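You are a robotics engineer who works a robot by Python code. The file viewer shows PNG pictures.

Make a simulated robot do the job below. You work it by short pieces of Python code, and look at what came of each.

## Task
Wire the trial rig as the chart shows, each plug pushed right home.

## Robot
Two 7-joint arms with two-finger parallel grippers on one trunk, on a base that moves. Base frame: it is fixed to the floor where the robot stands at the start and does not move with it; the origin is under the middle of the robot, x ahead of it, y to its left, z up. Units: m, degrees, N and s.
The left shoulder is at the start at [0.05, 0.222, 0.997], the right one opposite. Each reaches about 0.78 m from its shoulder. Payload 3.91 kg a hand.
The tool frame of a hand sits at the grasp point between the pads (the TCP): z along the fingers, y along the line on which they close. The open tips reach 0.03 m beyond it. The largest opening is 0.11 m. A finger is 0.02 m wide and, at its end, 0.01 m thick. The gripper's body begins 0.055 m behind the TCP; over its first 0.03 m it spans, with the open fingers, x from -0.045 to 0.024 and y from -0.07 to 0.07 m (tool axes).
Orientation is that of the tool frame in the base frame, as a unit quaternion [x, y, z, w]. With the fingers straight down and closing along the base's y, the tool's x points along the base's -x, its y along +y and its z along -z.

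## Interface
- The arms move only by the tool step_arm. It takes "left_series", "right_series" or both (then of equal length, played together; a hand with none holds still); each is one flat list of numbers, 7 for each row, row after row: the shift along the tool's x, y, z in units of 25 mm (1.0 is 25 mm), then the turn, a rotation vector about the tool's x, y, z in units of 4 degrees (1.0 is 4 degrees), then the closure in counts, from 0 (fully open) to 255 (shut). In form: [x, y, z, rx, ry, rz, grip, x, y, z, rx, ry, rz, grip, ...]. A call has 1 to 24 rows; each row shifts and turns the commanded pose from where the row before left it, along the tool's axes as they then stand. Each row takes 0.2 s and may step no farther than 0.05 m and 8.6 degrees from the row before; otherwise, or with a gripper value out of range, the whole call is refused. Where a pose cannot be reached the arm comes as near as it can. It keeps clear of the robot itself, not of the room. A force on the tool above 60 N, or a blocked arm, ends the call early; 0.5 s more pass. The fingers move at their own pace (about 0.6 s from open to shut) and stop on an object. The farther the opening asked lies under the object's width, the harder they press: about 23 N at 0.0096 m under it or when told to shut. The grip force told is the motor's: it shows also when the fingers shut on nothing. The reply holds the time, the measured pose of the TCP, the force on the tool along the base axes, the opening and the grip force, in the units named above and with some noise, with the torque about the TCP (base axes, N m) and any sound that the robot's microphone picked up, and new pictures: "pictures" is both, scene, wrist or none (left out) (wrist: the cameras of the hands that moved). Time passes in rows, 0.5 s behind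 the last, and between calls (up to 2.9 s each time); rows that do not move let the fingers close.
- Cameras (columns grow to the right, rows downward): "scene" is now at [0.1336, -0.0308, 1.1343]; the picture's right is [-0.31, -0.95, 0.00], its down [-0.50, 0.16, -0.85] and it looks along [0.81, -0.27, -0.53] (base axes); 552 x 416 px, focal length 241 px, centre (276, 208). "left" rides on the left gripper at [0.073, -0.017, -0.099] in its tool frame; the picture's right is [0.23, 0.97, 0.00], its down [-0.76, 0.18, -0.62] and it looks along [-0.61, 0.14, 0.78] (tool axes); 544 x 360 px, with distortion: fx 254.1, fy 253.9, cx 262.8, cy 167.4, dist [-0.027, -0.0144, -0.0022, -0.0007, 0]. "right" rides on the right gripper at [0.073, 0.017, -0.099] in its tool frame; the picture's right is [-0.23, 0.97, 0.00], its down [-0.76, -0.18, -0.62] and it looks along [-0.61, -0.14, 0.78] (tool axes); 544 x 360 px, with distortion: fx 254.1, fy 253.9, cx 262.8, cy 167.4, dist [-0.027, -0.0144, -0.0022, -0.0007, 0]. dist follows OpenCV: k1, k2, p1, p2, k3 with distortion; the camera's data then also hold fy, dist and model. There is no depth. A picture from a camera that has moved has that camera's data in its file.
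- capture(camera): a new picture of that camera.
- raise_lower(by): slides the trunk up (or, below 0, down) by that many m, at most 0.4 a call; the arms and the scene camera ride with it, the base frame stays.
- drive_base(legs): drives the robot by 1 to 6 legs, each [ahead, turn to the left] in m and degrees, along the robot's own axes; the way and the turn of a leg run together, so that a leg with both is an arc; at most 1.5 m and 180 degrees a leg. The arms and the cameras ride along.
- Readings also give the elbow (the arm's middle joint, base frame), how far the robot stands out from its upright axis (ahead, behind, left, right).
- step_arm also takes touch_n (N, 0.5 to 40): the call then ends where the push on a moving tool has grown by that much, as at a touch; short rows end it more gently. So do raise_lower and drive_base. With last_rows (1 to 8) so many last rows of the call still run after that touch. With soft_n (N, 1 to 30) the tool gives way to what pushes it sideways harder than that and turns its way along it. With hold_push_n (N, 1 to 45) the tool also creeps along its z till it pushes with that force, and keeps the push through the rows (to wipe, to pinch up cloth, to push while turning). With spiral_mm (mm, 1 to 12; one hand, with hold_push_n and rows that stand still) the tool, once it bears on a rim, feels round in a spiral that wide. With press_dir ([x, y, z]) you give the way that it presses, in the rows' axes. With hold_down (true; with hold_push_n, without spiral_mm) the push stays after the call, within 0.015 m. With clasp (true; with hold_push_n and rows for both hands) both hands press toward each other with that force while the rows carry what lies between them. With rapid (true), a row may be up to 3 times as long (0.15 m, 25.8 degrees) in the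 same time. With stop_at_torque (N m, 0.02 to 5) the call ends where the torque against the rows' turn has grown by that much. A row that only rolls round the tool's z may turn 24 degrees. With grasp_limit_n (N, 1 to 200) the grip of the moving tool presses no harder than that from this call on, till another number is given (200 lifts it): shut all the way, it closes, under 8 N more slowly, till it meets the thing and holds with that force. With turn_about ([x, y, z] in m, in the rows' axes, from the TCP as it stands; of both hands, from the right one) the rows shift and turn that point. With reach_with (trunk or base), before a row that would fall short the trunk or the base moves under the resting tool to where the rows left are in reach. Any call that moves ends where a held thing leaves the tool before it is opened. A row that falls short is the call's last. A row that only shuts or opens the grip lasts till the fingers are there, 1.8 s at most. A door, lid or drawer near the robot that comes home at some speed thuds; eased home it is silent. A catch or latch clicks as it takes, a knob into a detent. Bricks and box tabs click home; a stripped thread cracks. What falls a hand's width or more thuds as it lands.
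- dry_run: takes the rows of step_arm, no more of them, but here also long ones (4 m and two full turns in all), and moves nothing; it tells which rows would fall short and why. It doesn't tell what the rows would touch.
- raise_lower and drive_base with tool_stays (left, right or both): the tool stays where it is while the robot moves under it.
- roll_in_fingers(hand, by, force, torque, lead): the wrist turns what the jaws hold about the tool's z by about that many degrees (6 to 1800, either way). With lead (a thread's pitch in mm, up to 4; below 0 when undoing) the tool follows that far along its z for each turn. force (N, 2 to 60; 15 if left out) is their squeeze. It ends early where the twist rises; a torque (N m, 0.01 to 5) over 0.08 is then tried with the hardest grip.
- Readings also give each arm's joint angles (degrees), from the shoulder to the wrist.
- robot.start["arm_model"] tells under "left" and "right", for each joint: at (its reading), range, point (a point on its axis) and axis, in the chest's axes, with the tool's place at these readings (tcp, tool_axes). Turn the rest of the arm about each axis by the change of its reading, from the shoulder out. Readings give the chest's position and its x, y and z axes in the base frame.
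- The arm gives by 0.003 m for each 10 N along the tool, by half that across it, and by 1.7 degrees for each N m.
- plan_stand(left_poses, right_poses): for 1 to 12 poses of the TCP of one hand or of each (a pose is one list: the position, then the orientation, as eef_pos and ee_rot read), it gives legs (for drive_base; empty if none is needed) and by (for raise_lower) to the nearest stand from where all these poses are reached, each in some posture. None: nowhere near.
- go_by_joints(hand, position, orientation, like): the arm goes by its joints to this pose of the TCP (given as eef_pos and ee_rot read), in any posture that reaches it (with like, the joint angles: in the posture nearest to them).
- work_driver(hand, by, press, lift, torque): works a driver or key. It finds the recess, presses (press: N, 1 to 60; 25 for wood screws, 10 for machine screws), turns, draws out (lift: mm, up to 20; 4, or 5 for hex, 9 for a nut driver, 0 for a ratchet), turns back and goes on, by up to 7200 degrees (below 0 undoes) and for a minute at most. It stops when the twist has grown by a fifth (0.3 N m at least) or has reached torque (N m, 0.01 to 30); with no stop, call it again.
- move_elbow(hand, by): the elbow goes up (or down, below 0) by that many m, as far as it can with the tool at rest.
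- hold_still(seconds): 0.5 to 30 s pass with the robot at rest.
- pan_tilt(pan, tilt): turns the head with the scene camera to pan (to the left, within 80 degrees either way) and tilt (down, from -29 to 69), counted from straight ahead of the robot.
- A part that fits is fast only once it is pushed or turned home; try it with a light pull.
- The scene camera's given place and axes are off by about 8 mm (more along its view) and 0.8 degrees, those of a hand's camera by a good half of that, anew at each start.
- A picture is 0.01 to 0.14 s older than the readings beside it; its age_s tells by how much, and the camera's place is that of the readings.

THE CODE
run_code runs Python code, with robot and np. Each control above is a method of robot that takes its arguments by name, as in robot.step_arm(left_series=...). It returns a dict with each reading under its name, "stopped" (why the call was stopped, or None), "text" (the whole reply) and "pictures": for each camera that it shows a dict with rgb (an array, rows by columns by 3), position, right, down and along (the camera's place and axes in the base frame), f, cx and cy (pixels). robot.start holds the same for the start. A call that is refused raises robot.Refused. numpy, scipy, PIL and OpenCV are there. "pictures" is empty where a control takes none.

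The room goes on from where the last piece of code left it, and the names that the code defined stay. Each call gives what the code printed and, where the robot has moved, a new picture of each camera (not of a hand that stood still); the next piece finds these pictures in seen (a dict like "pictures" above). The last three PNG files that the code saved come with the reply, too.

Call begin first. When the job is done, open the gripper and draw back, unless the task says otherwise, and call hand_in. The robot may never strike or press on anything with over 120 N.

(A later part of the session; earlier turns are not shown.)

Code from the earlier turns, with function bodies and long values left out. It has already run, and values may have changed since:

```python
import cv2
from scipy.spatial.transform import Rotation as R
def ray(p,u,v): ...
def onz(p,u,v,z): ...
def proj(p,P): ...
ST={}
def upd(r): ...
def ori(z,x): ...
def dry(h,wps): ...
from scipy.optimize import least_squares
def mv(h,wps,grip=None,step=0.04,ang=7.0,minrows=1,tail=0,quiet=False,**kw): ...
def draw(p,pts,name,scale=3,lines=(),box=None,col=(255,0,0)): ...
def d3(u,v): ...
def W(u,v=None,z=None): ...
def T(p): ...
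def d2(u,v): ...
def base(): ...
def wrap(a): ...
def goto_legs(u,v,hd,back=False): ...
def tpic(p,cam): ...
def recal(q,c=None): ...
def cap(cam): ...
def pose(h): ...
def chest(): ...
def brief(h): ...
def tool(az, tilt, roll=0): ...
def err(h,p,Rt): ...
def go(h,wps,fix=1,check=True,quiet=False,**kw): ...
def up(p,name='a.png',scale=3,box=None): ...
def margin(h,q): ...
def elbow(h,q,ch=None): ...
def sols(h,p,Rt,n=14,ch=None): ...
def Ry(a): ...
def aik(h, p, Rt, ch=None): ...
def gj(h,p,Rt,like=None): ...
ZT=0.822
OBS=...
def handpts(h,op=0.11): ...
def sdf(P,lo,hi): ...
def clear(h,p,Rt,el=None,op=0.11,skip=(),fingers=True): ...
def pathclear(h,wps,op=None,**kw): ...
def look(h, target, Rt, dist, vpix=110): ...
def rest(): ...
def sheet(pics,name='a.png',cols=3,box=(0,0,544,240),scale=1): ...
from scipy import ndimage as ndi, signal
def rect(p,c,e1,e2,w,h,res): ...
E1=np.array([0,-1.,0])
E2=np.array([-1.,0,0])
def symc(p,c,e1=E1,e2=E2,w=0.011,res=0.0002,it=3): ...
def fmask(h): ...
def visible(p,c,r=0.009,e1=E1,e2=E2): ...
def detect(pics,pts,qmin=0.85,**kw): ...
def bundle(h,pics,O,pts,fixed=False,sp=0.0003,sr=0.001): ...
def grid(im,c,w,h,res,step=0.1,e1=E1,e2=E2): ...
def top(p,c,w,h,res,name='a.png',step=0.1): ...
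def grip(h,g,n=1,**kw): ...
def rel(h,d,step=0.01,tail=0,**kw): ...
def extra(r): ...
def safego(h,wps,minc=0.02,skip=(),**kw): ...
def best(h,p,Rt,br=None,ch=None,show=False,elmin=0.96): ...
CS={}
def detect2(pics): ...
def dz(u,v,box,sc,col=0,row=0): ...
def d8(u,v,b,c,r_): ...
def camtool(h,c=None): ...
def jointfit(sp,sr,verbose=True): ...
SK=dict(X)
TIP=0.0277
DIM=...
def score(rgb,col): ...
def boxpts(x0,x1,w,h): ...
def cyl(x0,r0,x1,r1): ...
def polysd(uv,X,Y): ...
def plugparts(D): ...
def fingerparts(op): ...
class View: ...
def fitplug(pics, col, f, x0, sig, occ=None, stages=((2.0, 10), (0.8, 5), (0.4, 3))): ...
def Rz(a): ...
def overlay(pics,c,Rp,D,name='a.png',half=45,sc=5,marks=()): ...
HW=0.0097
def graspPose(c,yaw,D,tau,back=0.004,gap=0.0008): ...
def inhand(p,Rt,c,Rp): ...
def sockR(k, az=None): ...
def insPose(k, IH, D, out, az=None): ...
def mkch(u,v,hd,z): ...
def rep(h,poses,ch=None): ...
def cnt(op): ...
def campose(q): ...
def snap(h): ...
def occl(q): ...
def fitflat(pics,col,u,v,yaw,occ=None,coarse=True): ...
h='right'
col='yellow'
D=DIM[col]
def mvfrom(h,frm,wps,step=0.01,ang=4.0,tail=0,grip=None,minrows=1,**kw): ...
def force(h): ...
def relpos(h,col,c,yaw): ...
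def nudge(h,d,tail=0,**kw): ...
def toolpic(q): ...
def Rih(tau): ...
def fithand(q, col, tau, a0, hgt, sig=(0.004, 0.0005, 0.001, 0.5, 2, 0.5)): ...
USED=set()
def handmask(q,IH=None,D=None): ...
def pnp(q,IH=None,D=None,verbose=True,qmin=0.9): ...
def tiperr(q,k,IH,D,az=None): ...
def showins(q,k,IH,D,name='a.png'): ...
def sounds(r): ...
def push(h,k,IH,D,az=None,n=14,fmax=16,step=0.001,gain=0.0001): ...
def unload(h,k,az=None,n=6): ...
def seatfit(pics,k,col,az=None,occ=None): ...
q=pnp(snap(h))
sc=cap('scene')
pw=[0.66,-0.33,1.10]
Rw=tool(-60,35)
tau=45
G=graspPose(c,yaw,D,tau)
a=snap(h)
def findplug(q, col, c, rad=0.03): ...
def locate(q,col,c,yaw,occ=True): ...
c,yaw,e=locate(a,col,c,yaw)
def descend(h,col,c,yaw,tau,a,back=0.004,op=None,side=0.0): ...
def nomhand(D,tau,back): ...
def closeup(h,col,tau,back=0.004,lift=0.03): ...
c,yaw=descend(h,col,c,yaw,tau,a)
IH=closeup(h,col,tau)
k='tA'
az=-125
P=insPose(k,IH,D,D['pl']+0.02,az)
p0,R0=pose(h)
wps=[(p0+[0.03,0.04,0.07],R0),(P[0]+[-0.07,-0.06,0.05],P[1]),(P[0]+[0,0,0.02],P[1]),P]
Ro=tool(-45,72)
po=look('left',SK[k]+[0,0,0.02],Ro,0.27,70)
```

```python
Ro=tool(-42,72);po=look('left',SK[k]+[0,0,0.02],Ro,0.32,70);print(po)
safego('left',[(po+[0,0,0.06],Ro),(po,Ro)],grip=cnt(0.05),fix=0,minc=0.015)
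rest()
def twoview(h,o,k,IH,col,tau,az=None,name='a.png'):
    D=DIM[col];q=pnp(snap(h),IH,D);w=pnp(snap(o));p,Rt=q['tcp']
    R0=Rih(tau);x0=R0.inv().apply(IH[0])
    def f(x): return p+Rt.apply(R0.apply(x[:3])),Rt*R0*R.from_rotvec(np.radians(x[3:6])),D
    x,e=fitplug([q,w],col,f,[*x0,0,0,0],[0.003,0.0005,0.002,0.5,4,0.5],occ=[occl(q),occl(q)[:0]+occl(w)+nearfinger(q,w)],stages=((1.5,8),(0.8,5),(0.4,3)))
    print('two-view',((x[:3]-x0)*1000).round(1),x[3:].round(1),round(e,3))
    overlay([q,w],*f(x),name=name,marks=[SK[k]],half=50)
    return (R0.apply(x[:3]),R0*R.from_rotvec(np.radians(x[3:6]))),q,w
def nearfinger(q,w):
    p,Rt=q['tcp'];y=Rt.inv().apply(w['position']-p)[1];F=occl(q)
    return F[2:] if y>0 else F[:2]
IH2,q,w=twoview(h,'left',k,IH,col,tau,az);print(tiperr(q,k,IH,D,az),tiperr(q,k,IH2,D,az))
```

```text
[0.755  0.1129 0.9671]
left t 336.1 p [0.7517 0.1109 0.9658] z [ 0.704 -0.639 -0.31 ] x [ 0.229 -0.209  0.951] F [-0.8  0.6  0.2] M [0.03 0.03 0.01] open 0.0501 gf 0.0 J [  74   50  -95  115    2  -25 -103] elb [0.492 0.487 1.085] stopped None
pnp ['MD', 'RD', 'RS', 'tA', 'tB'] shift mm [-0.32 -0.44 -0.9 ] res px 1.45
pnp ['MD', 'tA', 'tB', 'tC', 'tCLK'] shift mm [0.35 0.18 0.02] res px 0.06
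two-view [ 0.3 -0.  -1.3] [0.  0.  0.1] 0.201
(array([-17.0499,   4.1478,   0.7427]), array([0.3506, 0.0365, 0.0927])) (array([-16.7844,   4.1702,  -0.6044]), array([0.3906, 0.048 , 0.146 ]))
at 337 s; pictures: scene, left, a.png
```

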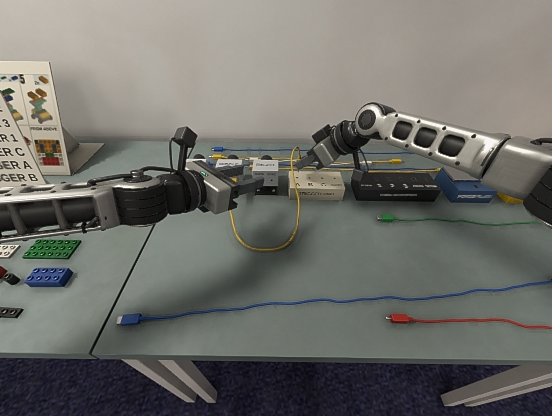

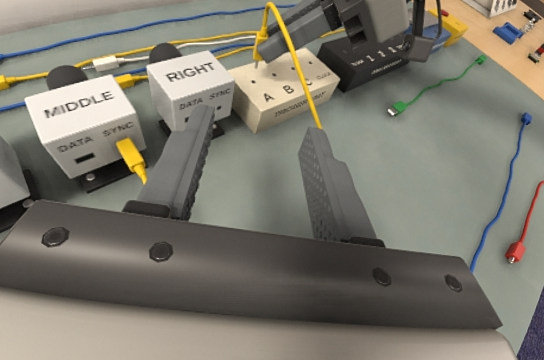

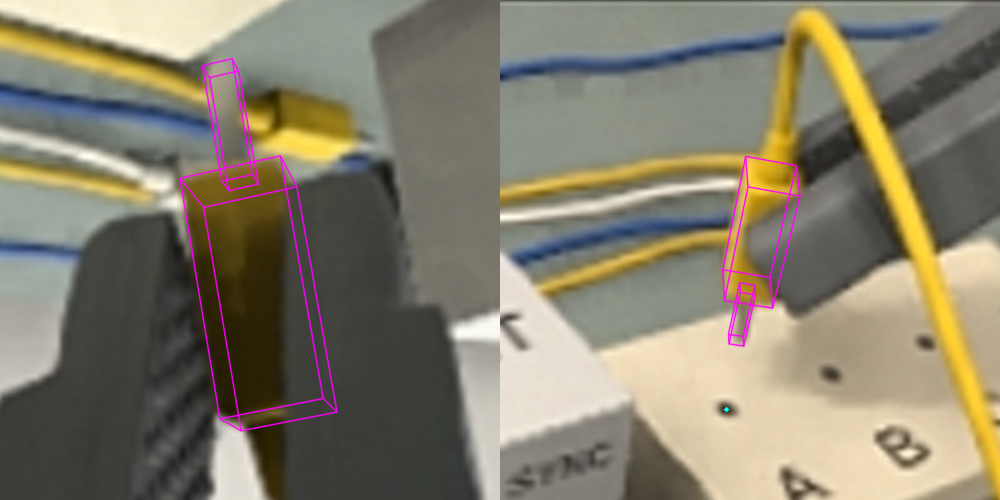

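```python
IH=IH2
def align(h,k,IH,D,az=None,out=0.003,tol=0.35,q=None,n=3):
    for i in range(n):
        if q is None or i: q=pnp(snap(h),IH,D,verbose=False)
        e,a=tiperr(q,k,IH,D,az);print('align',e.round(1),a.round(1))
        if np.hypot(e[1],e[2])<tol and abs(e[0]+out*1000)<1.5 and np.abs(a).max()<0.8: break
        r=mvfrom(h,q['tcp'],[insPose(k,IH,D,D['pl']+out,az)],tail=1,touch_n=4)
        if r['stopped']: raise RuntimeError(r['stopped'])
    return q
q=align(h,k,IH,D,az,q=q)
IH2,q,w=twoview(h,'left',k,IH,col,tau,az);print(tiperr(q,k,IH,D,az),tiperr(q,k,IH2,D,az))
```

```text
align [-16.8   4.2  -0.6] [0.4 0.  0.1]
align [-4.1 -1.2 -0.3] [-0.1 -0.2 -0.3]
align [-4.   0.9 -0.1] [-0.1 -0.   0.2]
pnp ['RD', 'RS', 'tB', 'tC'] shift mm [-1.08 -0.46 -1.03] res px 0.04
pnp ['MD', 'tCLK'] shift mm [0.27 0.15 0.07] res px 0.05
two-view [ 0.4 -0.1  0.2] [-0.1 -1.2 -0.7] 0.192
(array([-1.5103, -0.5626, -0.457 ]), array([-0.1156,  0.0367,  0.1305])) (array([-1.0821, -0.9961,  0.3005]), array([-0.2082, -1.2101, -0.6206]))
at 339 s; pictures: scene, right, a.png
```

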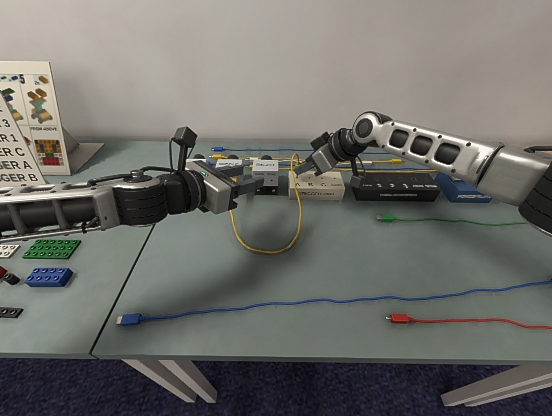

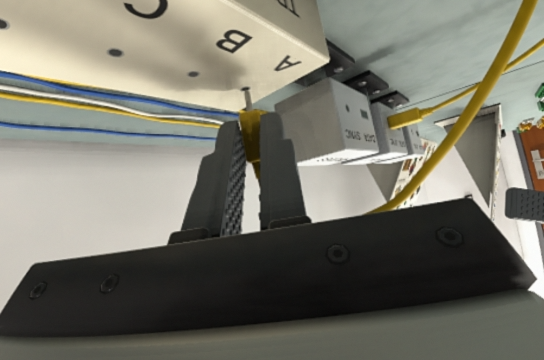

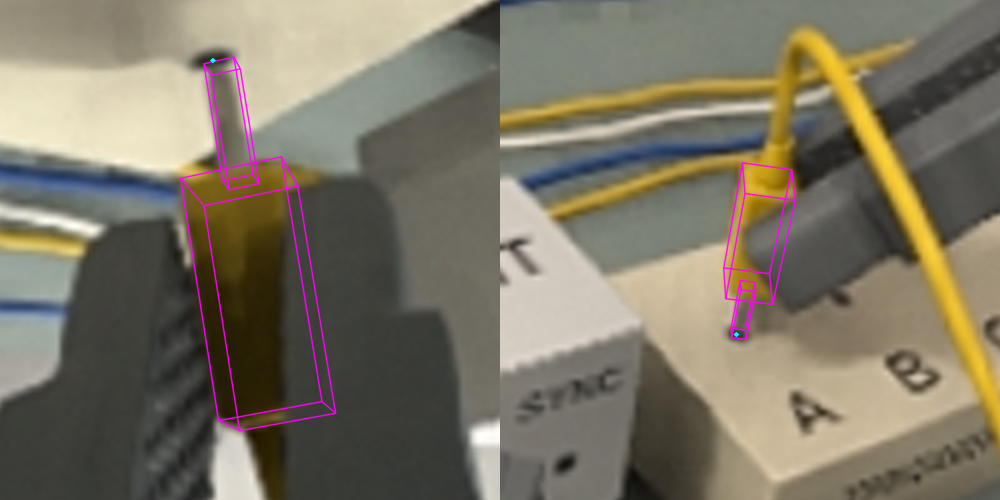

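```python
def push(h,k,IH,D,az=None,n=30,fmax=18,step=0.0015,gain=0.00012,verbose=True):
    Rs=sockR(k,az);F=Rs.inv().apply(force(h));log=[];heard=[]
    for i in range(n):
        lat=np.where(np.abs(F[1:])>1.0,np.clip(F[1:]*gain,-0.0006,0.0006),0)
        r=nudge(h,Rs.apply([step,*lat]),tail=2);F=Rs.inv().apply(force(h));q=snap(h)
        e=tiperr(q,k,IH,D,az)[0];s_=sounds(r);heard+=s_
        log.append('%.1f:%.0f%s'%(e[0],-F[0],'*' if s_ else ''))
        if r['stopped'] or F[0]<-fmax: break
        if e[0]<2.0 and F[0]<-7: log.append('BLOCKED');break
    print('depth:force',' '.join(log),'| F',F.round(1),'tip',e.round(1),heard,r['stopped'])
    return q,e,F,heard
nudge(h,sockR(k,az).apply([0,0.0007,0]),tail=1)
q,e,F,heard=push(h,k,IH,D,az);showins(q,k,IH,D);
```

```text
depth:force -1.8:-1 -1.3:-0 1.1:1 1.6:2 2.2:3 3.1:3 4.9:1 6.7:4 6.6:6 7.2:8 7.9:8 8.0:9 8.7:11 8.8:12 11.7:10* 13.1:10 13.0:13 13.1:15 12.8:16 12.3:19 | F [-19.4   0.9   1. ] tip [12.3 -0.4 -1.8] ['heard: snap'] None
at 354 s; pictures: scene, right, a.png
```

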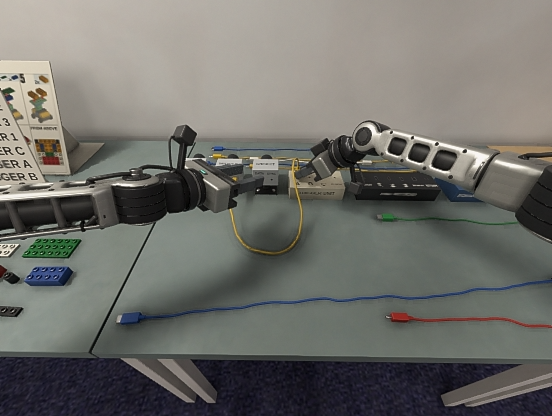

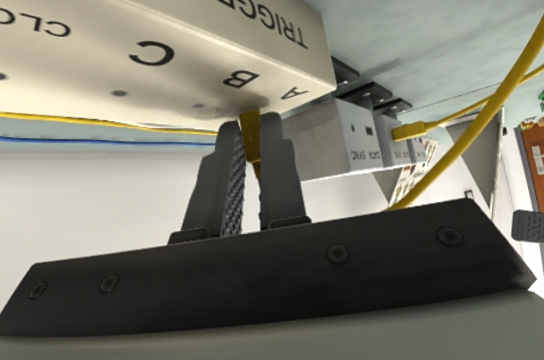

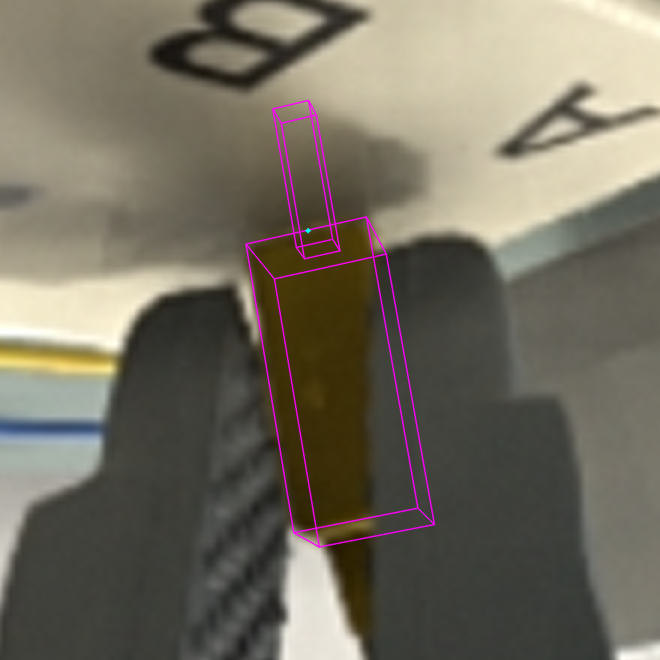

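```python
def release(h,k,col,az=None,extra_op=0.010,back=0.045,upz=0.03):
    D=DIM[col];unload(h,k,az);grip(h,cnt(D['W']+extra_op),2);USED.add(k);Rs=sockR(k,az)
    p,Rt=pose(h)
    if k in CS: w=[(p+[-0.006,0,0.02],Rt),(p+[-0.04,0,0.04],Rt)]
    else: w=[(p+Rs.apply([-0.006,0,0.02]),Rt),(p+Rs.apply([-upz,0,back]),Rt)]
    r=mvfrom(h,(p,Rt),w,touch_n=4,tail=1)
    if r['stopped']: brief(h);raise RuntimeError(r['stopped'])
    return pnp(snap(h))
q=release(h,k,col,az);w=pnp(snap('left'))
overlay([q,w],*seatfit([q,w],k,col,az,occ=[occl(q),occl(w)]),sc=5);
```

```text
unloaded [-4.2  0.2 -0.6]
pnp ['RD', 'RS', 'tB', 'tC', 'tCLK'] shift mm [-0.99 -0.63 -1.21] res px 0.08
pnp ['MD', 'tB', 'tC'] shift mm [ 0.03  0.02 -0.32] res px 0.08
tA gap mm 0.40 [-0.2  0. ] [-2.5  0.3  1.3] e 0.111
at 362 s; pictures: scene, right, a.png
```

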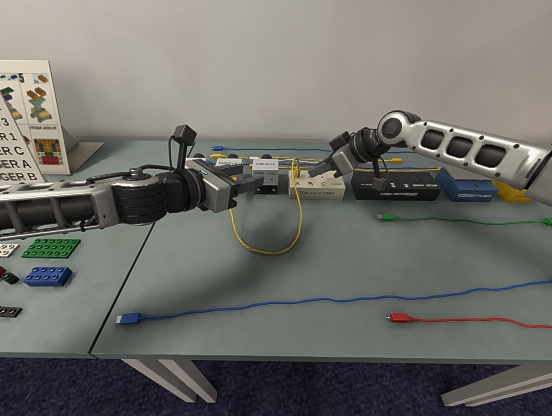

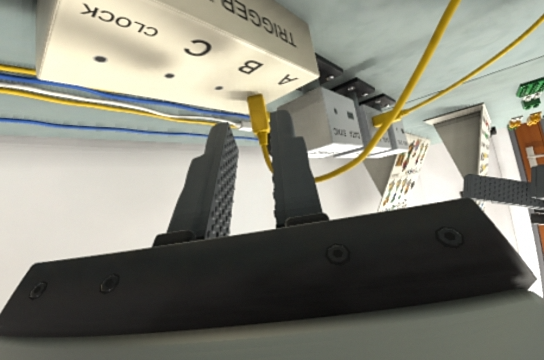

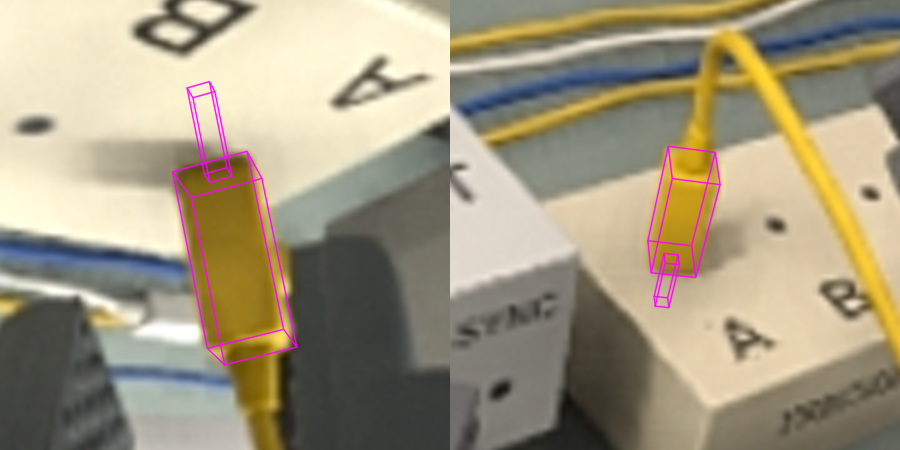

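```python
OBS['arch']=([0.74,-0.05,ZT],[0.91,0.02,0.965])
p0,R0=pose('right')
mv('right',[(p0+[-0.02,-0.06,0.10],R0)],quiet=True)
safego('right',[([0.80,-0.25,1.08],tool(0,45,0)*R.from_euler('z',-100,degrees=True)),([0.86,-0.35,1.05],tool(0,60))],grip=0,fix=0,check=False) if False else None
print(dry('right',[([0.86,-0.35,1.05],tool(0,60))]),pathclear('right',[([0.86,-0.35,1.05],tool(0,60))]))
safego('left',[([0.75,0.15,1.06],tool(-30,65)),([0.92,0.2,1.05],tool(-10,55))],grip=0,fix=0)
FL=snap('left');top(FL,[1.03,0.1,ZT+0.005],0.25,0.13,0.0004,'a.png',0.05);brief('right')
```

```text
every row is in reach (np.float64(0.0869), 'arch')
left t 365.0 p [0.9253 0.2027 1.0493] z [ 0.807 -0.148 -0.572] x [ 0.564 -0.098  0.82 ] F [-0.2  0.4 -0.8] M [-0.01  0.02  0.  ] open 0.1098 gf 0.0 J [  99   33 -103   78   57  -43 -125] elb [0.553 0.414 1.184] stopped None
right t 365.0 p [ 0.8363 -0.1319  1.0205] z [ 0.403  0.581 -0.707] x [-0.409 -0.577 -0.707] F [-0.4 -0.  -0.3] M [0.01 0.01 0.01] open 0.021 gf 0.1 J [ 86  48 -82  80 107 -53 -29] elb [ 0.504 -0.38   1.135] stopped None
at 365 s; pictures: scene, right, left, a.png
```

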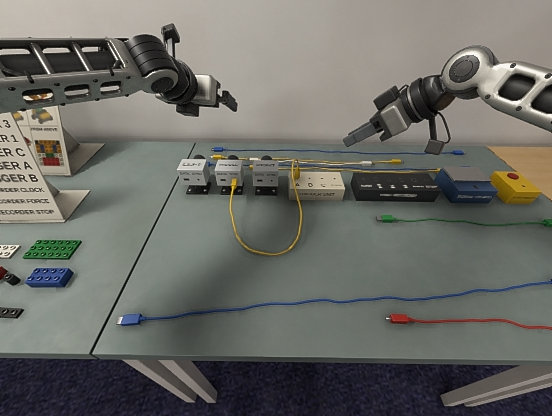

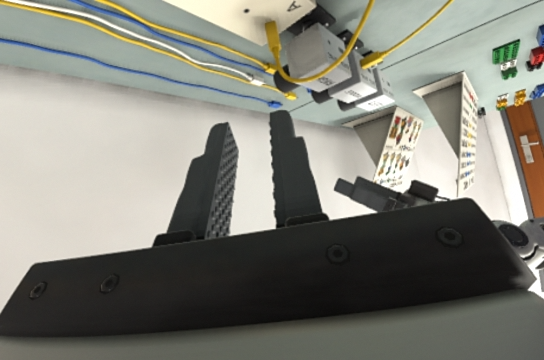

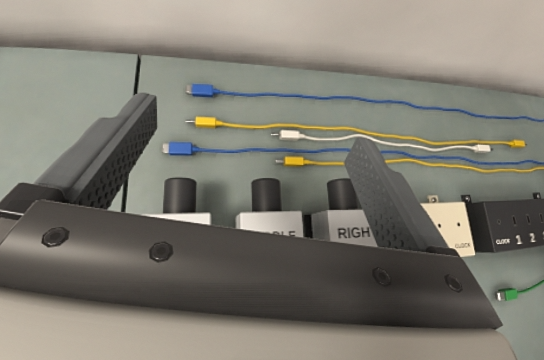

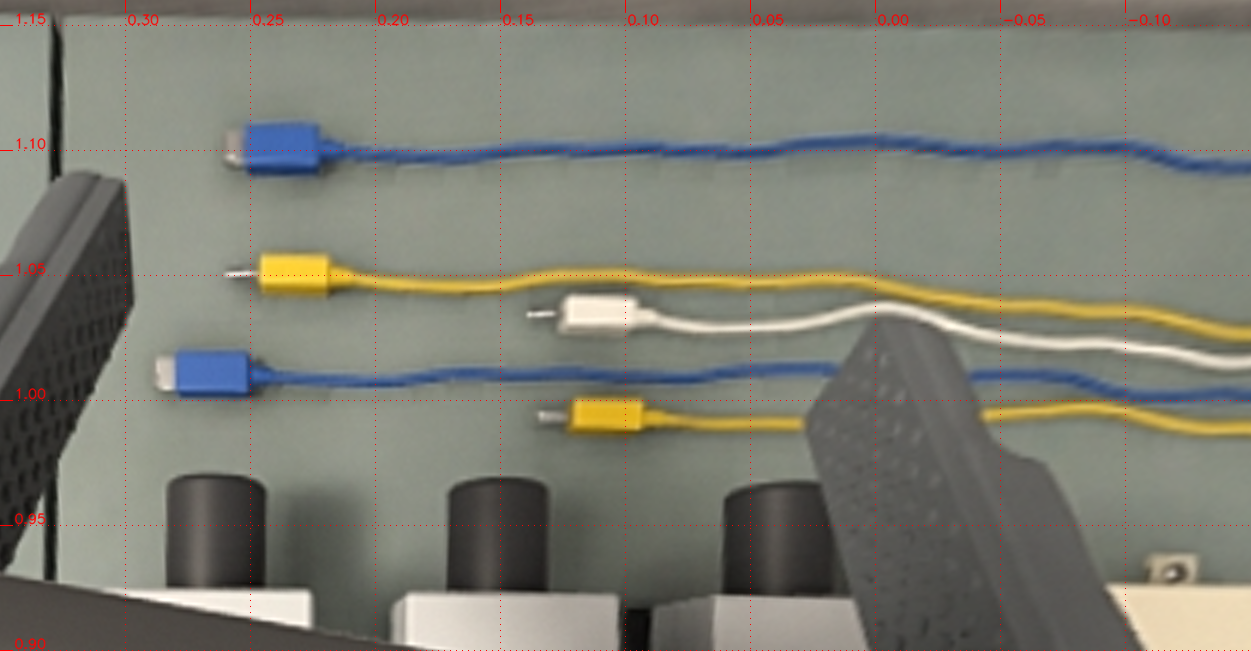

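```python
safego('left',[([0.70,0.30,1.12],tool(-20,50))],fix=0,quiet=True)
safego('right',[([0.86,-0.37,1.05],tool(-10,58))],grip=0,fix=0)
FR=snap('right');top(FR,[1.02,-0.40,ZT+0.005],0.28,0.14,0.0004,'a.png',0.05)
PL={}
for n,col,g0,q_ in (('blueFarL','blue',(1.10,0.238,90),FL),('yelFarL','yellow',(1.05,0.233,90),FL),('whL','white',(1.035,0.111,90),FL),('blu2L','blue',(1.01,0.266,90),FL),('yel2L','yellow',(0.993,0.108,90),FL)):
    PL[n]=fitflat([q_],col,*g0,coarse=False);print(n,PL[n])
```

```text
right t 371.4 p [ 0.8574 -0.3677  1.0521] z [ 0.838 -0.147 -0.525] x [ 0.518 -0.089  0.851] F [-0.1  0.1 -1. ] M [-0.01 -0.03 -0.01] open 0.1096 gf 0.0 J [ 100   66 -102   91   51  -44 -126] elb [ 0.427 -0.437  1.16 ] stopped None
blueFarL (array([1.1009, 0.237 , 0.826 ]), np.float64(88.9828346542569), np.float64(0.10901936084900876))
yelFarL (array([1.0499, 0.232 , 0.8275]), np.float64(87.99159655057025), np.float64(0.16491408145699327))
whL (array([1.0344, 0.1111, 0.8275]), np.float64(87.90061230898095), np.float64(0.2984773139940906))
blu2L (array([1.0107, 0.2647, 0.826 ]), np.float64(89.0510601952172), np.float64(0.10990802680971712))
yel2L (array([0.9934, 0.1074, 0.8275]), np.float64(87.57855637127874), np.float64(0.14553184589657095))
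at 371 s; pictures: scene, right, left, a.png
```

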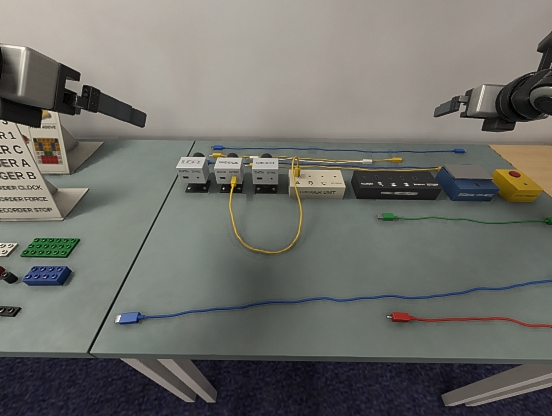

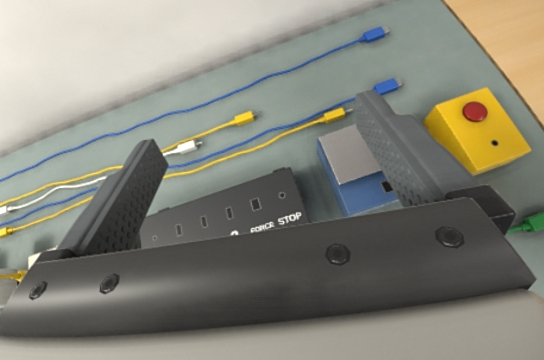

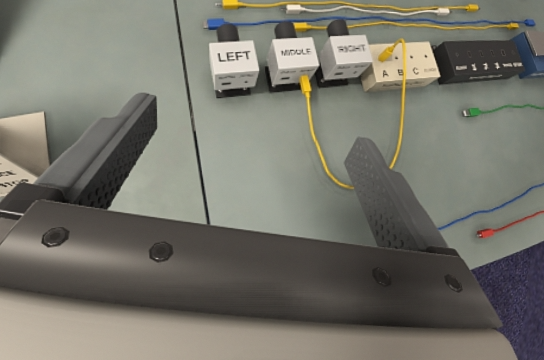

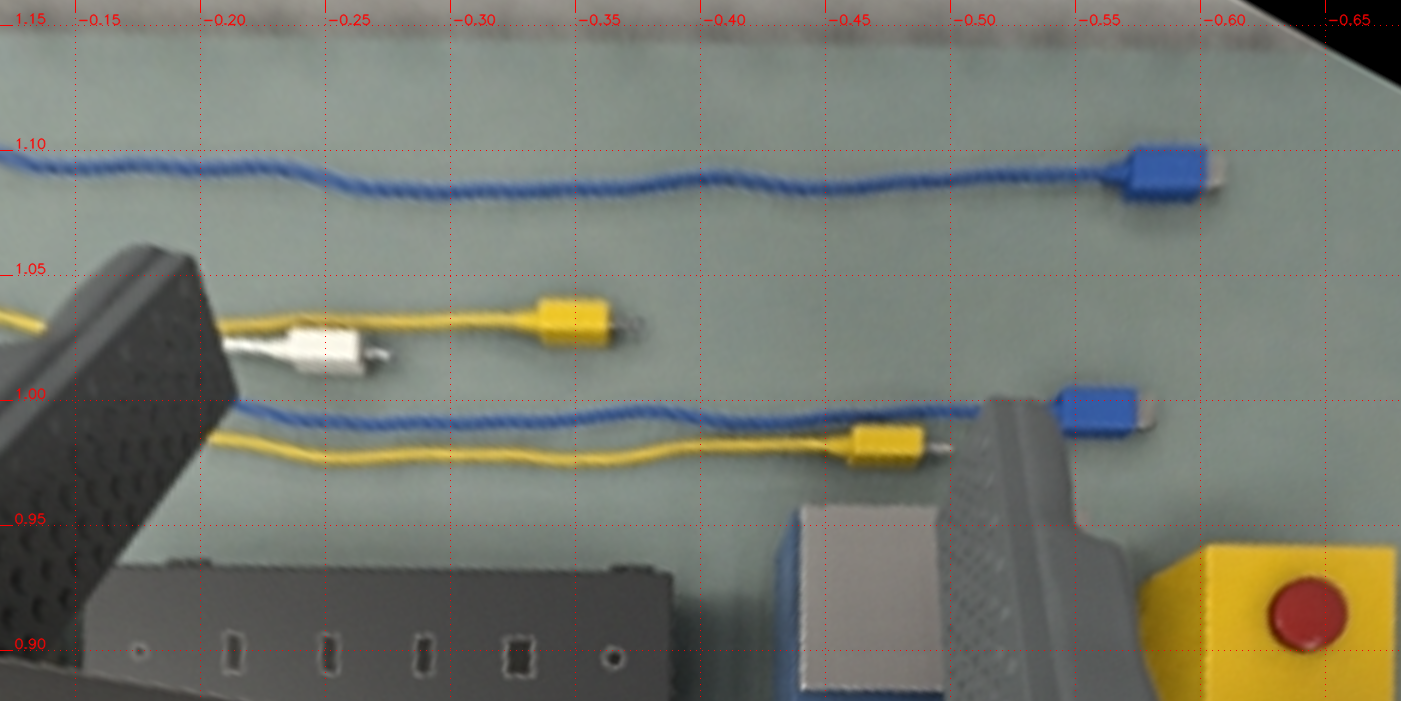

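```python
for n,col,g0,q_ in (('blueFarR','blue',(1.09,-0.586,-90),FR),('yelFarR','yellow',(1.031,-0.349,-90),FR),('whR','white',(1.019,-0.25,-92),FR),('blu2R','blue',(0.995,-0.559,-90),FR),('yel2R','yellow',(0.982,-0.474,-90),FR)):
    PL[n]=fitflat([q_],col,*g0,coarse=False);print(n,PL[n])
def steer(h,cands,minc=0.03):
    for p,Rt in cands:
        c=pathclear(h,[(p,Rt)]);t=dry(h,[(p,Rt)])
        print(p,c,t[:60])
        if c[0]>minc and 'every row' in t: return p,Rt
C=[]
for tg,az_,tl,ro in (([0.25,0.05,0.9],130,100,0),([0.25,0.05,0.9],120,90,0),([0.25,0.05,0.9],140,80,0)):
    Rt=tool(az_,tl,ro);p=look('right',tg,Rt,0.5,110);rep('right',[(str(p),(p,Rt))])
for tg,az_,tl,ro in (([0.25,0.05,0.9],-50,20,0),([0.25,0.05,0.9],-60,0,0),([0.25,0.05,0.9],-50,-20,0),([0.25,0.05,0.9],-70,-30,0)):
    Rt=tool(az_,tl,ro);p=look('right',tg,Rt,0.5,110);rep('right',[(str(p),(p,Rt))])
```

```text
blueFarR (array([ 1.0913, -0.5859,  0.826 ]), np.float64(-90.03370500619009), np.float64(0.07752674649309793))
yelFarR (array([ 1.0308, -0.349 ,  0.8275]), np.float64(-92.05870500306042), np.float64(0.1200334308039446))
whR (array([ 1.0203, -0.2502,  0.8275]), np.float64(-90.98097868579778), np.float64(0.2547031082026919))
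blu2R (array([ 0.9958, -0.5587,  0.826 ]), np.float64(-92.22215637182568), np.float64(0.10972143457923877))
yel2R (array([ 0.9814, -0.4739,  0.8275]), np.float64(-90.15213738968976), np.float64(0.14026550732663787))
[ 0.5116 -0.2125  0.9787]:   [  91   66 -130   93   -2  106 -128] m9 elz1.13 d0.434  [  21   61  -36   93  159 -113   84] m2 elz1.00 d0.434
[ 0.4524 -0.2372  1.0416]:   [   4   99  -31  113   -6   99 -119] m16 elz1.18 d0.358  [ 129   18  144  113 -156 -111  -10] m3 elz1.30 d0.358
[ 0.5155 -0.1315  1.1003]:   [ 118   60 -127  108   -2   95 -106] m20 elz1.21 d0.378  [  44   49  -29  108  154 -106  117] m9 elz1.00 d0.378
[0.2344 0.0194 1.2773]:   [168   4 -59  99 -11 110 171] m1 elz1.43 d0.410  [ 158   -4  -47   99  163 -114    5] m1 elz1.42 d0.410
[ 0.2934 -0.0885  1.25  ]:   [  2 135  87 124   0 101 148] m12 elz1.37 d0.312  [ 120   -1  -18  124  163 -114   44] m1 elz1.31 d0.312
[ 0.3882 -0.164   1.1804]:   [152  74 -95 134 -19 102 127] m10 elz1.23 d0.264  [ 104   68  -42  134  159 -108  -37] m5 elz1.19 d0.264
[ 0.3221 -0.2405  1.1322]:   [ 96   1  46 141  18 111 -94] m3 elz1.19 d0.231  [ 105   -6   51  141 -162 -107   97] m2 elz1.23 d0.231
at 371 s; pictures: none, as the robot has not moved
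```

```python
safego('right',[([0.72,-0.33,1.12],tool(10,60))],fix=0,quiet=True)
Rt=tool(115,100);p=np.array([0.52,-0.26,1.10])
gj('right',p,Rt,best('right',p,Rt,1,show=True,elmin=1.1)[0])
BV=[]
for p,Rt in (([0.50,-0.27,1.02],tool(120,100)),([0.58,-0.15,0.98],tool(130,100))):
    try:
        safego('right',[(p,Rt)],fix=0);BV.append(snap('right'))
    except RuntimeError as ex:print(ex)
sheet(BV,cols=1,scale=2.5,box=(0,0,544,230));print(chest()[0],base())
```

```text
[  9.  83. -17. 100.   1. 104. -94.] [ 0.315 -0.467  1.103] 11.0 0.408
Traceback (most recent call last):
  File "code72", line 4, in <module>
    gj('right',p,Rt,best('right',p,Rt,1,show=True,elmin=1.1)[0])
    ~~^^^^^^^^^^^^^^^^^^^^^^^^^^^^^^^^^^^^^^^^^^^^^^^^^^^^^^^^^^
  File "code19", line 36, in gj
    r=upd(robot.go_by_joints(hand=h,position=[float(x) for x in W(p)],orientation=[float(x) for x in (RT*Rt).as_quat()],**kw));brief(h);return r
          ~~~~~~~~~~~~~~~~~~^^^^^^^^^^^^^^^^^^^^^^^^^^^^^^^^^^^^^^^^^^^^^^^^^^^^^^^^^^^^^^^^^^^^^^^^^^^^^^^^^^^^^^^^^^^^^^^^^
Refused: it found no way there; nothing moved
at 373 s; pictures: scene, right
```

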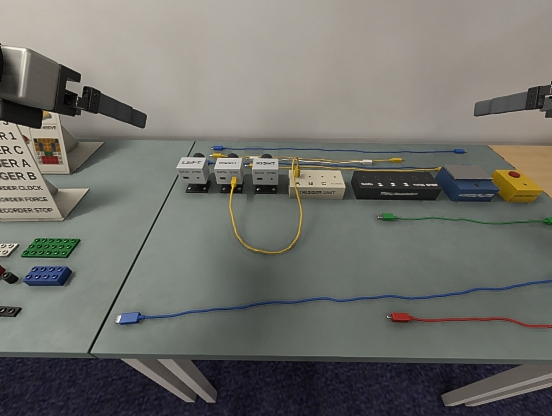

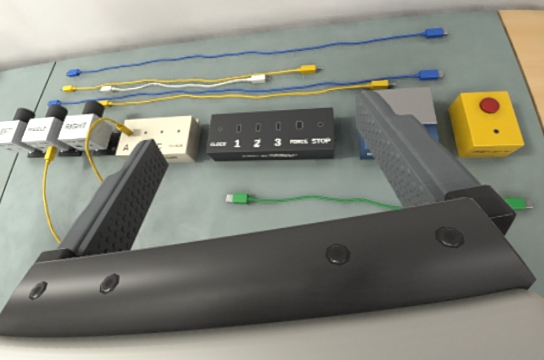

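```python
BV=[]
for wps in ([([0.70,-0.25,1.08],tool(45,88)),([0.60,-0.20,1.03],tool(95,92)),([0.53,-0.22,1.02],tool(122,98))],[([0.60,-0.13,0.98],tool(128,98))]):
    try:
        safego('right',wps,fix=0);BV.append(snap('right'))
    except RuntimeError as ex:print(ex)
if BV: sheet(BV,cols=1,scale=2.5,box=(0,0,544,230))
print(chest()[0],base())
```

```text
right t 380.3 p [ 0.5311 -0.22    1.016 ] z [-0.52   0.842  0.144] x [ 0.073 -0.123  0.99 ] F [ 0.5  0.1 -0.8] M [-0.    0.01  0.01] open 0.1096 gf 0.0 J [ -60  125   11   95   14  106 -143] elb [ 0.453 -0.413  1.213] stopped None
DRY: right hand would fall short: row 2 (row 2: joint 1, 2 at its end (1 is at the shoulder); short by 0.062 m and 4.0 degrees; another posture of the arm reaches the last pose; with reach_with the robot looks for a place from which the rows are in reach)
not in reach
[0.2432 0.0498 1.1435] [ 0.2494  0.0485 -0.2   ]
at 380 s; pictures: scene, right, a.png
```

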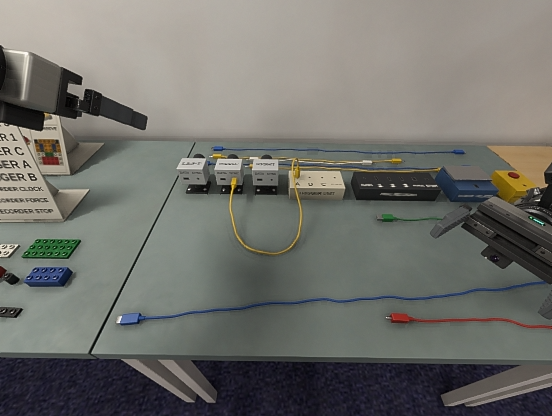

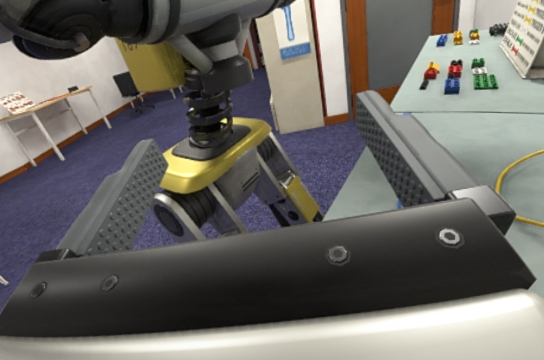

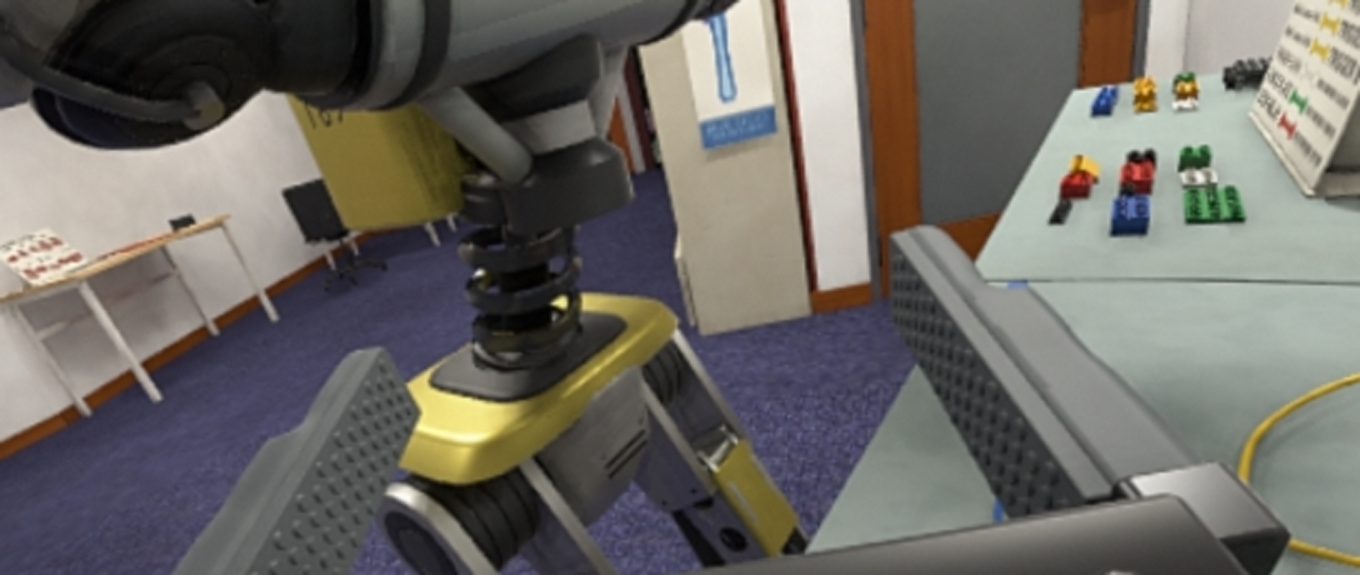

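```python
q=BV[0];cp,cR=chest()
def d25(u,v): return ((u+0.5)/2.5-0.5,(v+0.5)/2.5-0.5)
def sym(a,b):
    f=lambda x:np.r_[proj(q,cp+cR@[x[0],-x[1],x[2]])[0]-d25(*a),proj(q,cp+cR@[x[0],x[1],x[2]])[0]-d25(*b)]
    s_=least_squares(f,[0.05,0.15,-0.3]);return s_.x,np.abs(s_.fun).max().round(1)
print('plate front corners',sym((470,482),(678,325)))
print('plate top',sym((470,440),(660,302)))
def ony(uv,y):
    o,d=ray(q,*d25(*uv));o=cR.T@(o-cp);d=cR.T@d;return o+d*(y-o[1])/d[1]
print('bracket',ony((630,170),0.03),ony((630,200),0.03),'spring',ony((580,300),0.0),ony((525,365),-0.03),'plate rear R',ony((402,460),-0.15),'hip',ony((410,540),-0.157),'thigh L',ony((738,437),0.13),ony((800,540),0.13),ony((680,335),0.15))
```

```text
plate front corners (array([-0.0046,  0.1393, -0.3057]), np.float64(1.6))
plate top (array([-0.0065,  0.1247, -0.2774]), np.float64(0.6))
bracket [ 0.0705  0.03   -0.1381] [ 0.0641  0.03   -0.1584] spring [ 0.0156  0.     -0.223 ] [-0.039  -0.03   -0.2685] plate rear R [-0.0647 -0.15   -0.2874] hip [-0.1078 -0.157  -0.3748] thigh L [ 0.0488  0.13   -0.4322] [ 0.1022  0.13   -0.5607] [-0.0101  0.15   -0.3267]
at 380 s; pictures: none, as the robot has not moved
```

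```python
safego('right',[([0.62,-0.25,1.08],tool(80,85)),([0.70,-0.30,1.14],tool(10,60))],fix=0)
pw=[0.68,-0.30,1.14];Rw=tool(-20,45)
gj('right',pw,Rw,best('right',pw,Rw,-1,show=True,elmin=1.15)[0])
def IHnom(col,tau,back=0.004):
    a0,hg=nomhand(DIM[col],tau,back);return (Rih(tau).apply([a0+0.0006,0,hg-0.0015]),Rih(tau))
def repjob(h,n,col,tau,k,az,ch):
    c,y,_=PL[n];G=graspPose(c,y,DIM[col],tau);print(n,'clear',clear(h,*G,op=0.03,fingers=False),clear(h,*G,op=0.03,fingers=False,skip=('table',)))
    rep(h,[(' pick',G),(' lift',(G[0]+[-0.05,0,0.15],G[1])),(' ins '+k,insPose(k,IHnom(col,tau),DIM[col],0,az))],ch)
for z in(1.14,1.08):
    repjob('right','yelFarR','yellow',45,'tB',-120,mkch(0.31,-0.09,50,z))
    repjob('left','yelFarL','yellow',20,'RS',None,mkch(0.31,0.04,-50,z))
```

```text
right t 384.3 p [ 0.6989 -0.2992  1.1412] z [ 0.852  0.153 -0.501] x [0.494 0.089 0.865] F [-0.4 -0.3 -0.5] M [-0.03 -0.02 -0.03] open 0.1096 gf 0.1 J [   7  140  -16  125   62   -2 -109] elb [ 0.284 -0.367  1.364] stopped None
[ 143.   75. -119.  125.   72.  -83. -113.] [ 0.356 -0.455  1.212] 19.0 0.305
right t 389.1 p [ 0.68   -0.2992  1.1409] z [ 0.667 -0.245 -0.704] x [ 0.662 -0.241  0.71 ] F [-0.2  0.5 -0.3] M [0.01 0.   0.03] open 0.1096 gf 0.0 J [ 136   75 -111  125   70  -85 -113] elb [ 0.36  -0.459  1.205] stopped None
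yelFarR clear (np.float64(0.0343), 'table') (np.float64(0.042), 'rec')
 pick:   [ 71  23 100  50  57  64  81] m46 elz1.05 d0.547  [  68   23   95   50 -117  -66 -100] m46 elz1.04 d0.547
 lift:   [108  14 110  80  19  51  79] m37 elz1.22 d0.474  [  74   13   75   80 -107  -77 -127] m36 elz1.07 d0.474
 ins tB:   [  32  105  -67  122 -135   13 -134] m22 elz1.20 d0.321  [  5 111 -47 122  -3  -9 100] m22 elz1.23 d0.321
yelFarL clear (np.float64(0.0274), 'cams') (np.float64(0.0274), 'cams')
 pick:   [ 78  26 100  51  77  70  65] m45 elz1.08 d0.546  [  78   26  100   51 -103  -70 -115] m45 elz1.08 d0.546
 lift:   [113  16 105  76  45  64  59] m39 elz1.24 d0.487  [ 105   15   98   76 -123  -70 -126] m38 elz1.21 d0.487
 ins RS:   [  97   93 -111  129 -120   79   90] m15 elz1.13 d0.286  [  97   93 -111  129   60  -79  -90] m15 elz1.13 d0.286
yelFarR clear (np.float64(0.0343), 'table') (np.float64(0.042), 'rec')
 pick:   [80 21 99 57 51 64 76] m44 elz1.03 d0.533  [  74   21   90   57 -117  -69 -107] m44 elz1.01 d0.533
 lift:   [118  14 108  79  11  56  80] m37 elz1.21 d0.477  [  84   13   73   79 -115  -77 -130] m36 elz1.05 d0.477
 ins tB:   [115  -2 120 125 119  84  42] m19 elz1.20 d0.305  [ 115   -2  120  125  -61  -84 -138] m19 elz1.20 d0.305
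yelFarL clear (np.float64(0.0274), 'cams') (np.float64(0.0274), 'cams')
 pick:   [ 91  25 103  55  64  70  63] m44 elz1.08 d0.537  [  91   25  103   55 -116  -70 -117] m44 elz1.08 d0.537
 lift:   [121  16 104  73  36  69  62] m39 elz1.22 d0.495  [ 111   14   92   73 -127  -77 -126] m37 elz1.18 d0.495
 ins RS:   [  92   95  -92  131 -110   88   86] m13 elz1.08 d0.280  [ 92  95 -92 131  70 -88 -94] m13 elz1.08 d0.280
at 389 s; pictures: scene, right
```

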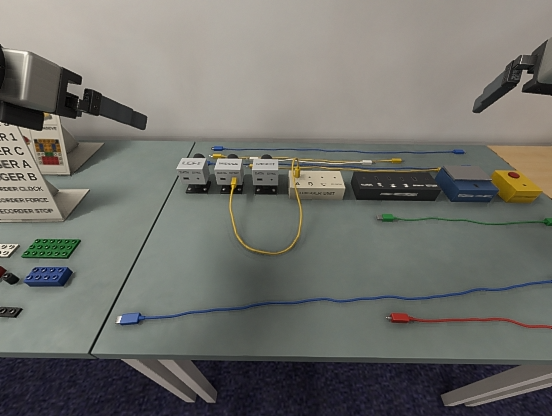

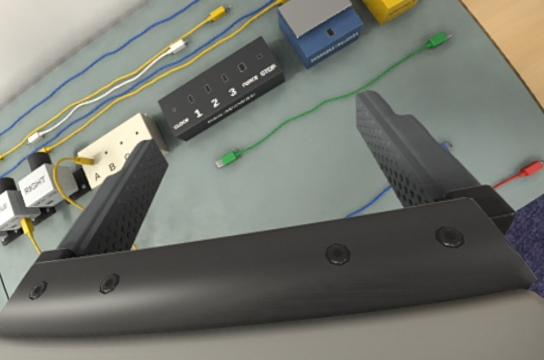

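```python
def best(h,p,Rt,br=None,ch=None,show=False,elmin=0.97):
    Q,el,m,d=aik(h,p,Rt,ch)
    ok=(Q[:,0]>0)&(el[:,2]>elmin)&(Q[:,2]<0)&(Q[:,1]<88) if len(Q) else np.zeros(0,bool)
    if br is not None and len(Q): ok&=Q[:,5]*br>0
    if not ok.any(): return None
    i=np.argmax(m*ok)
    if show: print(Q[i].round(),el[i].round(3),m[i].round(),round(d,3))
    return Q[i],el[i],m[i],d
BODY=np.array([[0.075,0.05],[0.05,0.155],[0.02,0.17],[-0.04,0.18],[-0.13,0.17]]);BODY=np.r_[BODY,BODY*[1,-1]]
def bodygap(u,hd): return 0.474-(u+(BODY@[np.cos(np.radians(hd)),-np.sin(np.radians(hd))]).max())
for st in((0.33,-0.08,35,1.12),(0.31,-0.08,45,1.12),(0.33,-0.02,35,1.12)):
    print(st,'gap',bodygap(st[0],st[2]));repjob('right','yelFarR','yellow',45,'tB',-115,mkch(*st))
for st in((0.33,0.04,-35,1.12),(0.31,0.04,-45,1.12)):
    print(st);repjob('left','yelFarL','yellow',20,'RS',None,mkch(*st))
```

```text
(0.33, -0.08, 35, 1.12) gap 0.014138050151138226
yelFarR clear (np.float64(0.0343), 'table') (np.float64(0.042), 'rec')
 pick:   [  86   50 -120   45 -106   90  126] m25 elz1.10 d0.556  [  86   50 -120   45   74  -90  -54] m25 elz1.10 d0.556
 lift:   [ 123   61 -139   75 -103  107  130] m8 elz1.19 d0.489  [ 123   61 -139   75   77 -107  -50] m8 elz1.19 d0.489
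 ins tB:   [  99   83 -119  117 -105   27 -170] m2 elz1.12 d0.342  [  99   83 -119  117   75  -27   10] m27 elz1.12 d0.342
(0.31, -0.08, 45, 1.12) gap 0.019043109856757723
yelFarR clear (np.float64(0.0343), 'table') (np.float64(0.042), 'rec')
 pick:   [  86   65 -119   48 -108   89  125] m26 elz1.10 d0.551  [  86   65 -119   48   72  -89  -55] m26 elz1.10 d0.551
 lift:   [ 136   78 -144   77 -115  113  126] m2 elz1.16 d0.484  [ 136   78 -144   77   65 -113  -54] m2 elz1.16 d0.484
 ins tB:   none  none
(0.33, -0.02, 35, 1.12) gap 0.014138050151138226
yelFarR clear (np.float64(0.0343), 'table') (np.float64(0.042), 'rec')
 pick:   [  86   57 -119   46 -109   87  122] m28 elz1.10 d0.555  [  86   57 -119   46   71  -87  -58] m28 elz1.10 d0.555
 lift:   [ 127   70 -139   75 -111  107  123] m8 elz1.18 d0.489  [ 127   70 -139   75   69 -107  -57] m8 elz1.18 d0.489
 ins tB:   none  none
(0.33, 0.04, -35, 1.12)
yelFarL clear (np.float64(0.0274), 'cams') (np.float64(0.0274), 'cams')
 pick:   [  87   52 -107   44  -95   83  118] m32 elz1.10 d0.557  [  87   52 -107   44   85  -83  -62] m32 elz1.10 d0.557
 lift:   [ 123   60 -131   70  -88   97  125] m16 elz1.20 d0.504  [ 123   60 -131   70   92  -97  -55] m16 elz1.20 d0.504
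 ins RS:   [  66   67  -72  123 -120   91   88] m21 elz1.07 d0.314  [ 66  67 -72 123  60 -91 -92] m21 elz1.07 d0.314
(0.31, 0.04, -45, 1.12)
yelFarL clear (np.float64(0.0274), 'cams') (np.float64(0.0274), 'cams')
 pick:   [  86   67 -106   48  -96   82  116] m33 elz1.10 d0.552  [  86   67 -106   48   84  -82  -64] m33 elz1.10 d0.552
 lift:   [ 133   76 -133   72  -98  103  122] m12 elz1.17 d0.499  [ 133   76 -133   72   82 -103  -58] m12 elz1.17 d0.499
 ins RS:   [  15   75  -17  127 -122   95   82] m17 elz1.05 d0.298  [ 15  75 -17 127  58 -95 -98] m17 elz1.05 d0.298
at 389 s; pictures: none, as the robot has not moved
```

```python
def stand(u,v,hd,usafe=0.25):
    b=base();legs=[];cur=b[:2].copy();hc=b[2]
    dirv=lambda a:np.array([np.cos(np.radians(a)),np.sin(np.radians(a))])
    if cur[0]>usafe+0.01:
        L=(cur[0]-usafe)/dirv(hc)[0];legs.append([-L,0]);cur=cur-L*dirv(hc)
    L2=max(0,(u-usafe)/dirv(hd)[0]);pre=np.array([u,v])-L2*dirv(hd)
    d=pre-cur;L=np.linalg.norm(d)
    if L>0.015:
        a=np.degrees(np.arctan2(d[1],d[0]));ab=wrap(a+180)
        cost=lambda x:abs(wrap(x-hc))+abs(wrap(hd-x))+(1000 if abs(x)>125 else 0)
        if cost(ab)<cost(a): a,L=ab,-L
        legs+=[[0,a-hc],[L,0]];hc=a
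    legs.append([0,hd-hc]);legs=[[float(x),float(y)] for x,y in legs if abs(x)>0.003 or abs(y)>0.5]
    if legs:
        r=upd(robot.drive_base(legs=legs))
        if r['stopped']: raise RuntimeError(r['stopped'])
    b=base();L2=(u-chest()[0][0])/dirv(b[2])[0]
    if abs(L2)>0.006:
        t0=ST['t'];r=upd(robot.drive_base(legs=[[float(L2),0]]));print('last leg',round(L2,3),'took',round(ST['t']-t0,1))
        if r['stopped']: raise RuntimeError(r['stopped'])
    print('stand',base().round(3),'chest',chest()[0].round(3),sounds(r))
r=upd(robot.raise_lower(by=1.12-chest()[0][2]))
stand(0.32,-0.08,35)
upd(robot.pan_tilt(pan=-45,tilt=40));brief('right');brief('left')
```

```text
last leg 0.083 took 3.5
Traceback (most recent call last):
  File "code77", line 24, in <module>
    stand(0.32,-0.08,35)
    ~~~~~^^^^^^^^^^^^^^^
  File "code77", line 21, in stand
    if r['stopped']: raise RuntimeError(r['stopped'])
                     ^^^^^^^^^^^^^^^^^^^^^^^^^^^^^^^^
RuntimeError: stopped in leg 1: the robot was blocked (the scanner: something stands in the base's way); the commanded pose is now the measured one
at 402 s; pictures: scene, right, left
```

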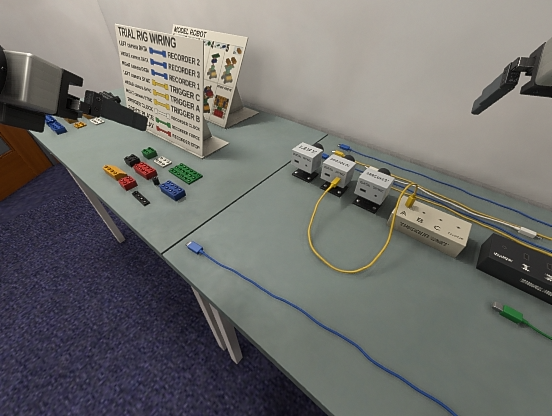

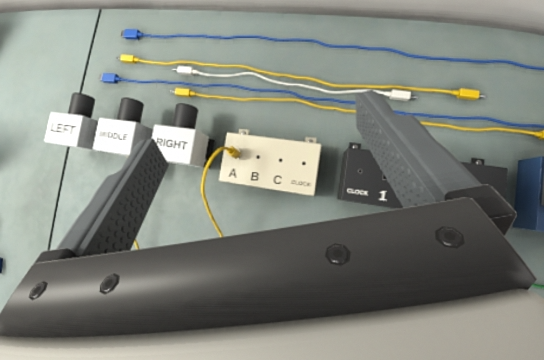

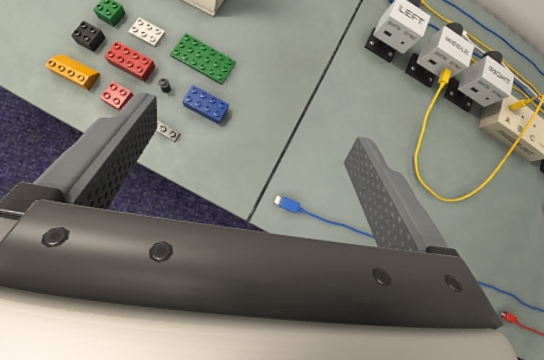

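```python
print(base(),chest()[0],ST['stands out'],ST['trunk travel left (down, up)']);print(ST['text'][-400:])
repjob('right','yelFarR','yellow',45,'tB',-115,None)
```

```text
[ 0.3002 -0.0988 38.1   ] [ 0.2952 -0.0973  1.1224] [0.501, 0.293, 0.571, 0.571] [-0.364, 0.118]
: [-0.364, 0.118]
robot x, y, heading: [0.2871, -0.1321, 31.6]
stands out: [0.501, 0.293, 0.571, 0.571]
chest position: [0.2823, -0.1301, 1.1224]
chest axes: [[0.8522, 0.5233, 0.0], [-0.5233, 0.8522, 0.0], [0.0, 0.0, 1.0]]
head pan, tilt: [0.0, 45.0]
stops so far: 2
stopped in leg 1: the robot was blocked (the scanner: something stands in the base's way); the commanded pose is now the measured one
yelFarR clear (np.float64(0.0343), 'table') (np.float64(0.042), 'rec')
 pick:   [  81   41 -127   21  -94   85  115] m19 elz1.07 d0.583  [  81   41 -127   21   86  -85  -65] m19 elz1.07 d0.583
 lift:   [ 118   60 -134   64 -105  106  126] m9 elz1.18 d0.517  [ 118   60 -134   64   75 -106  -54] m9 elz1.18 d0.517
 ins tB:   [   6   62   -5  110 -110   56  172] m0 elz0.98 d0.369  [ 57  83 -72 110  80 -32   1] m34 elz1.10 d0.369
at 402 s; pictures: none, as the robot has not moved
```

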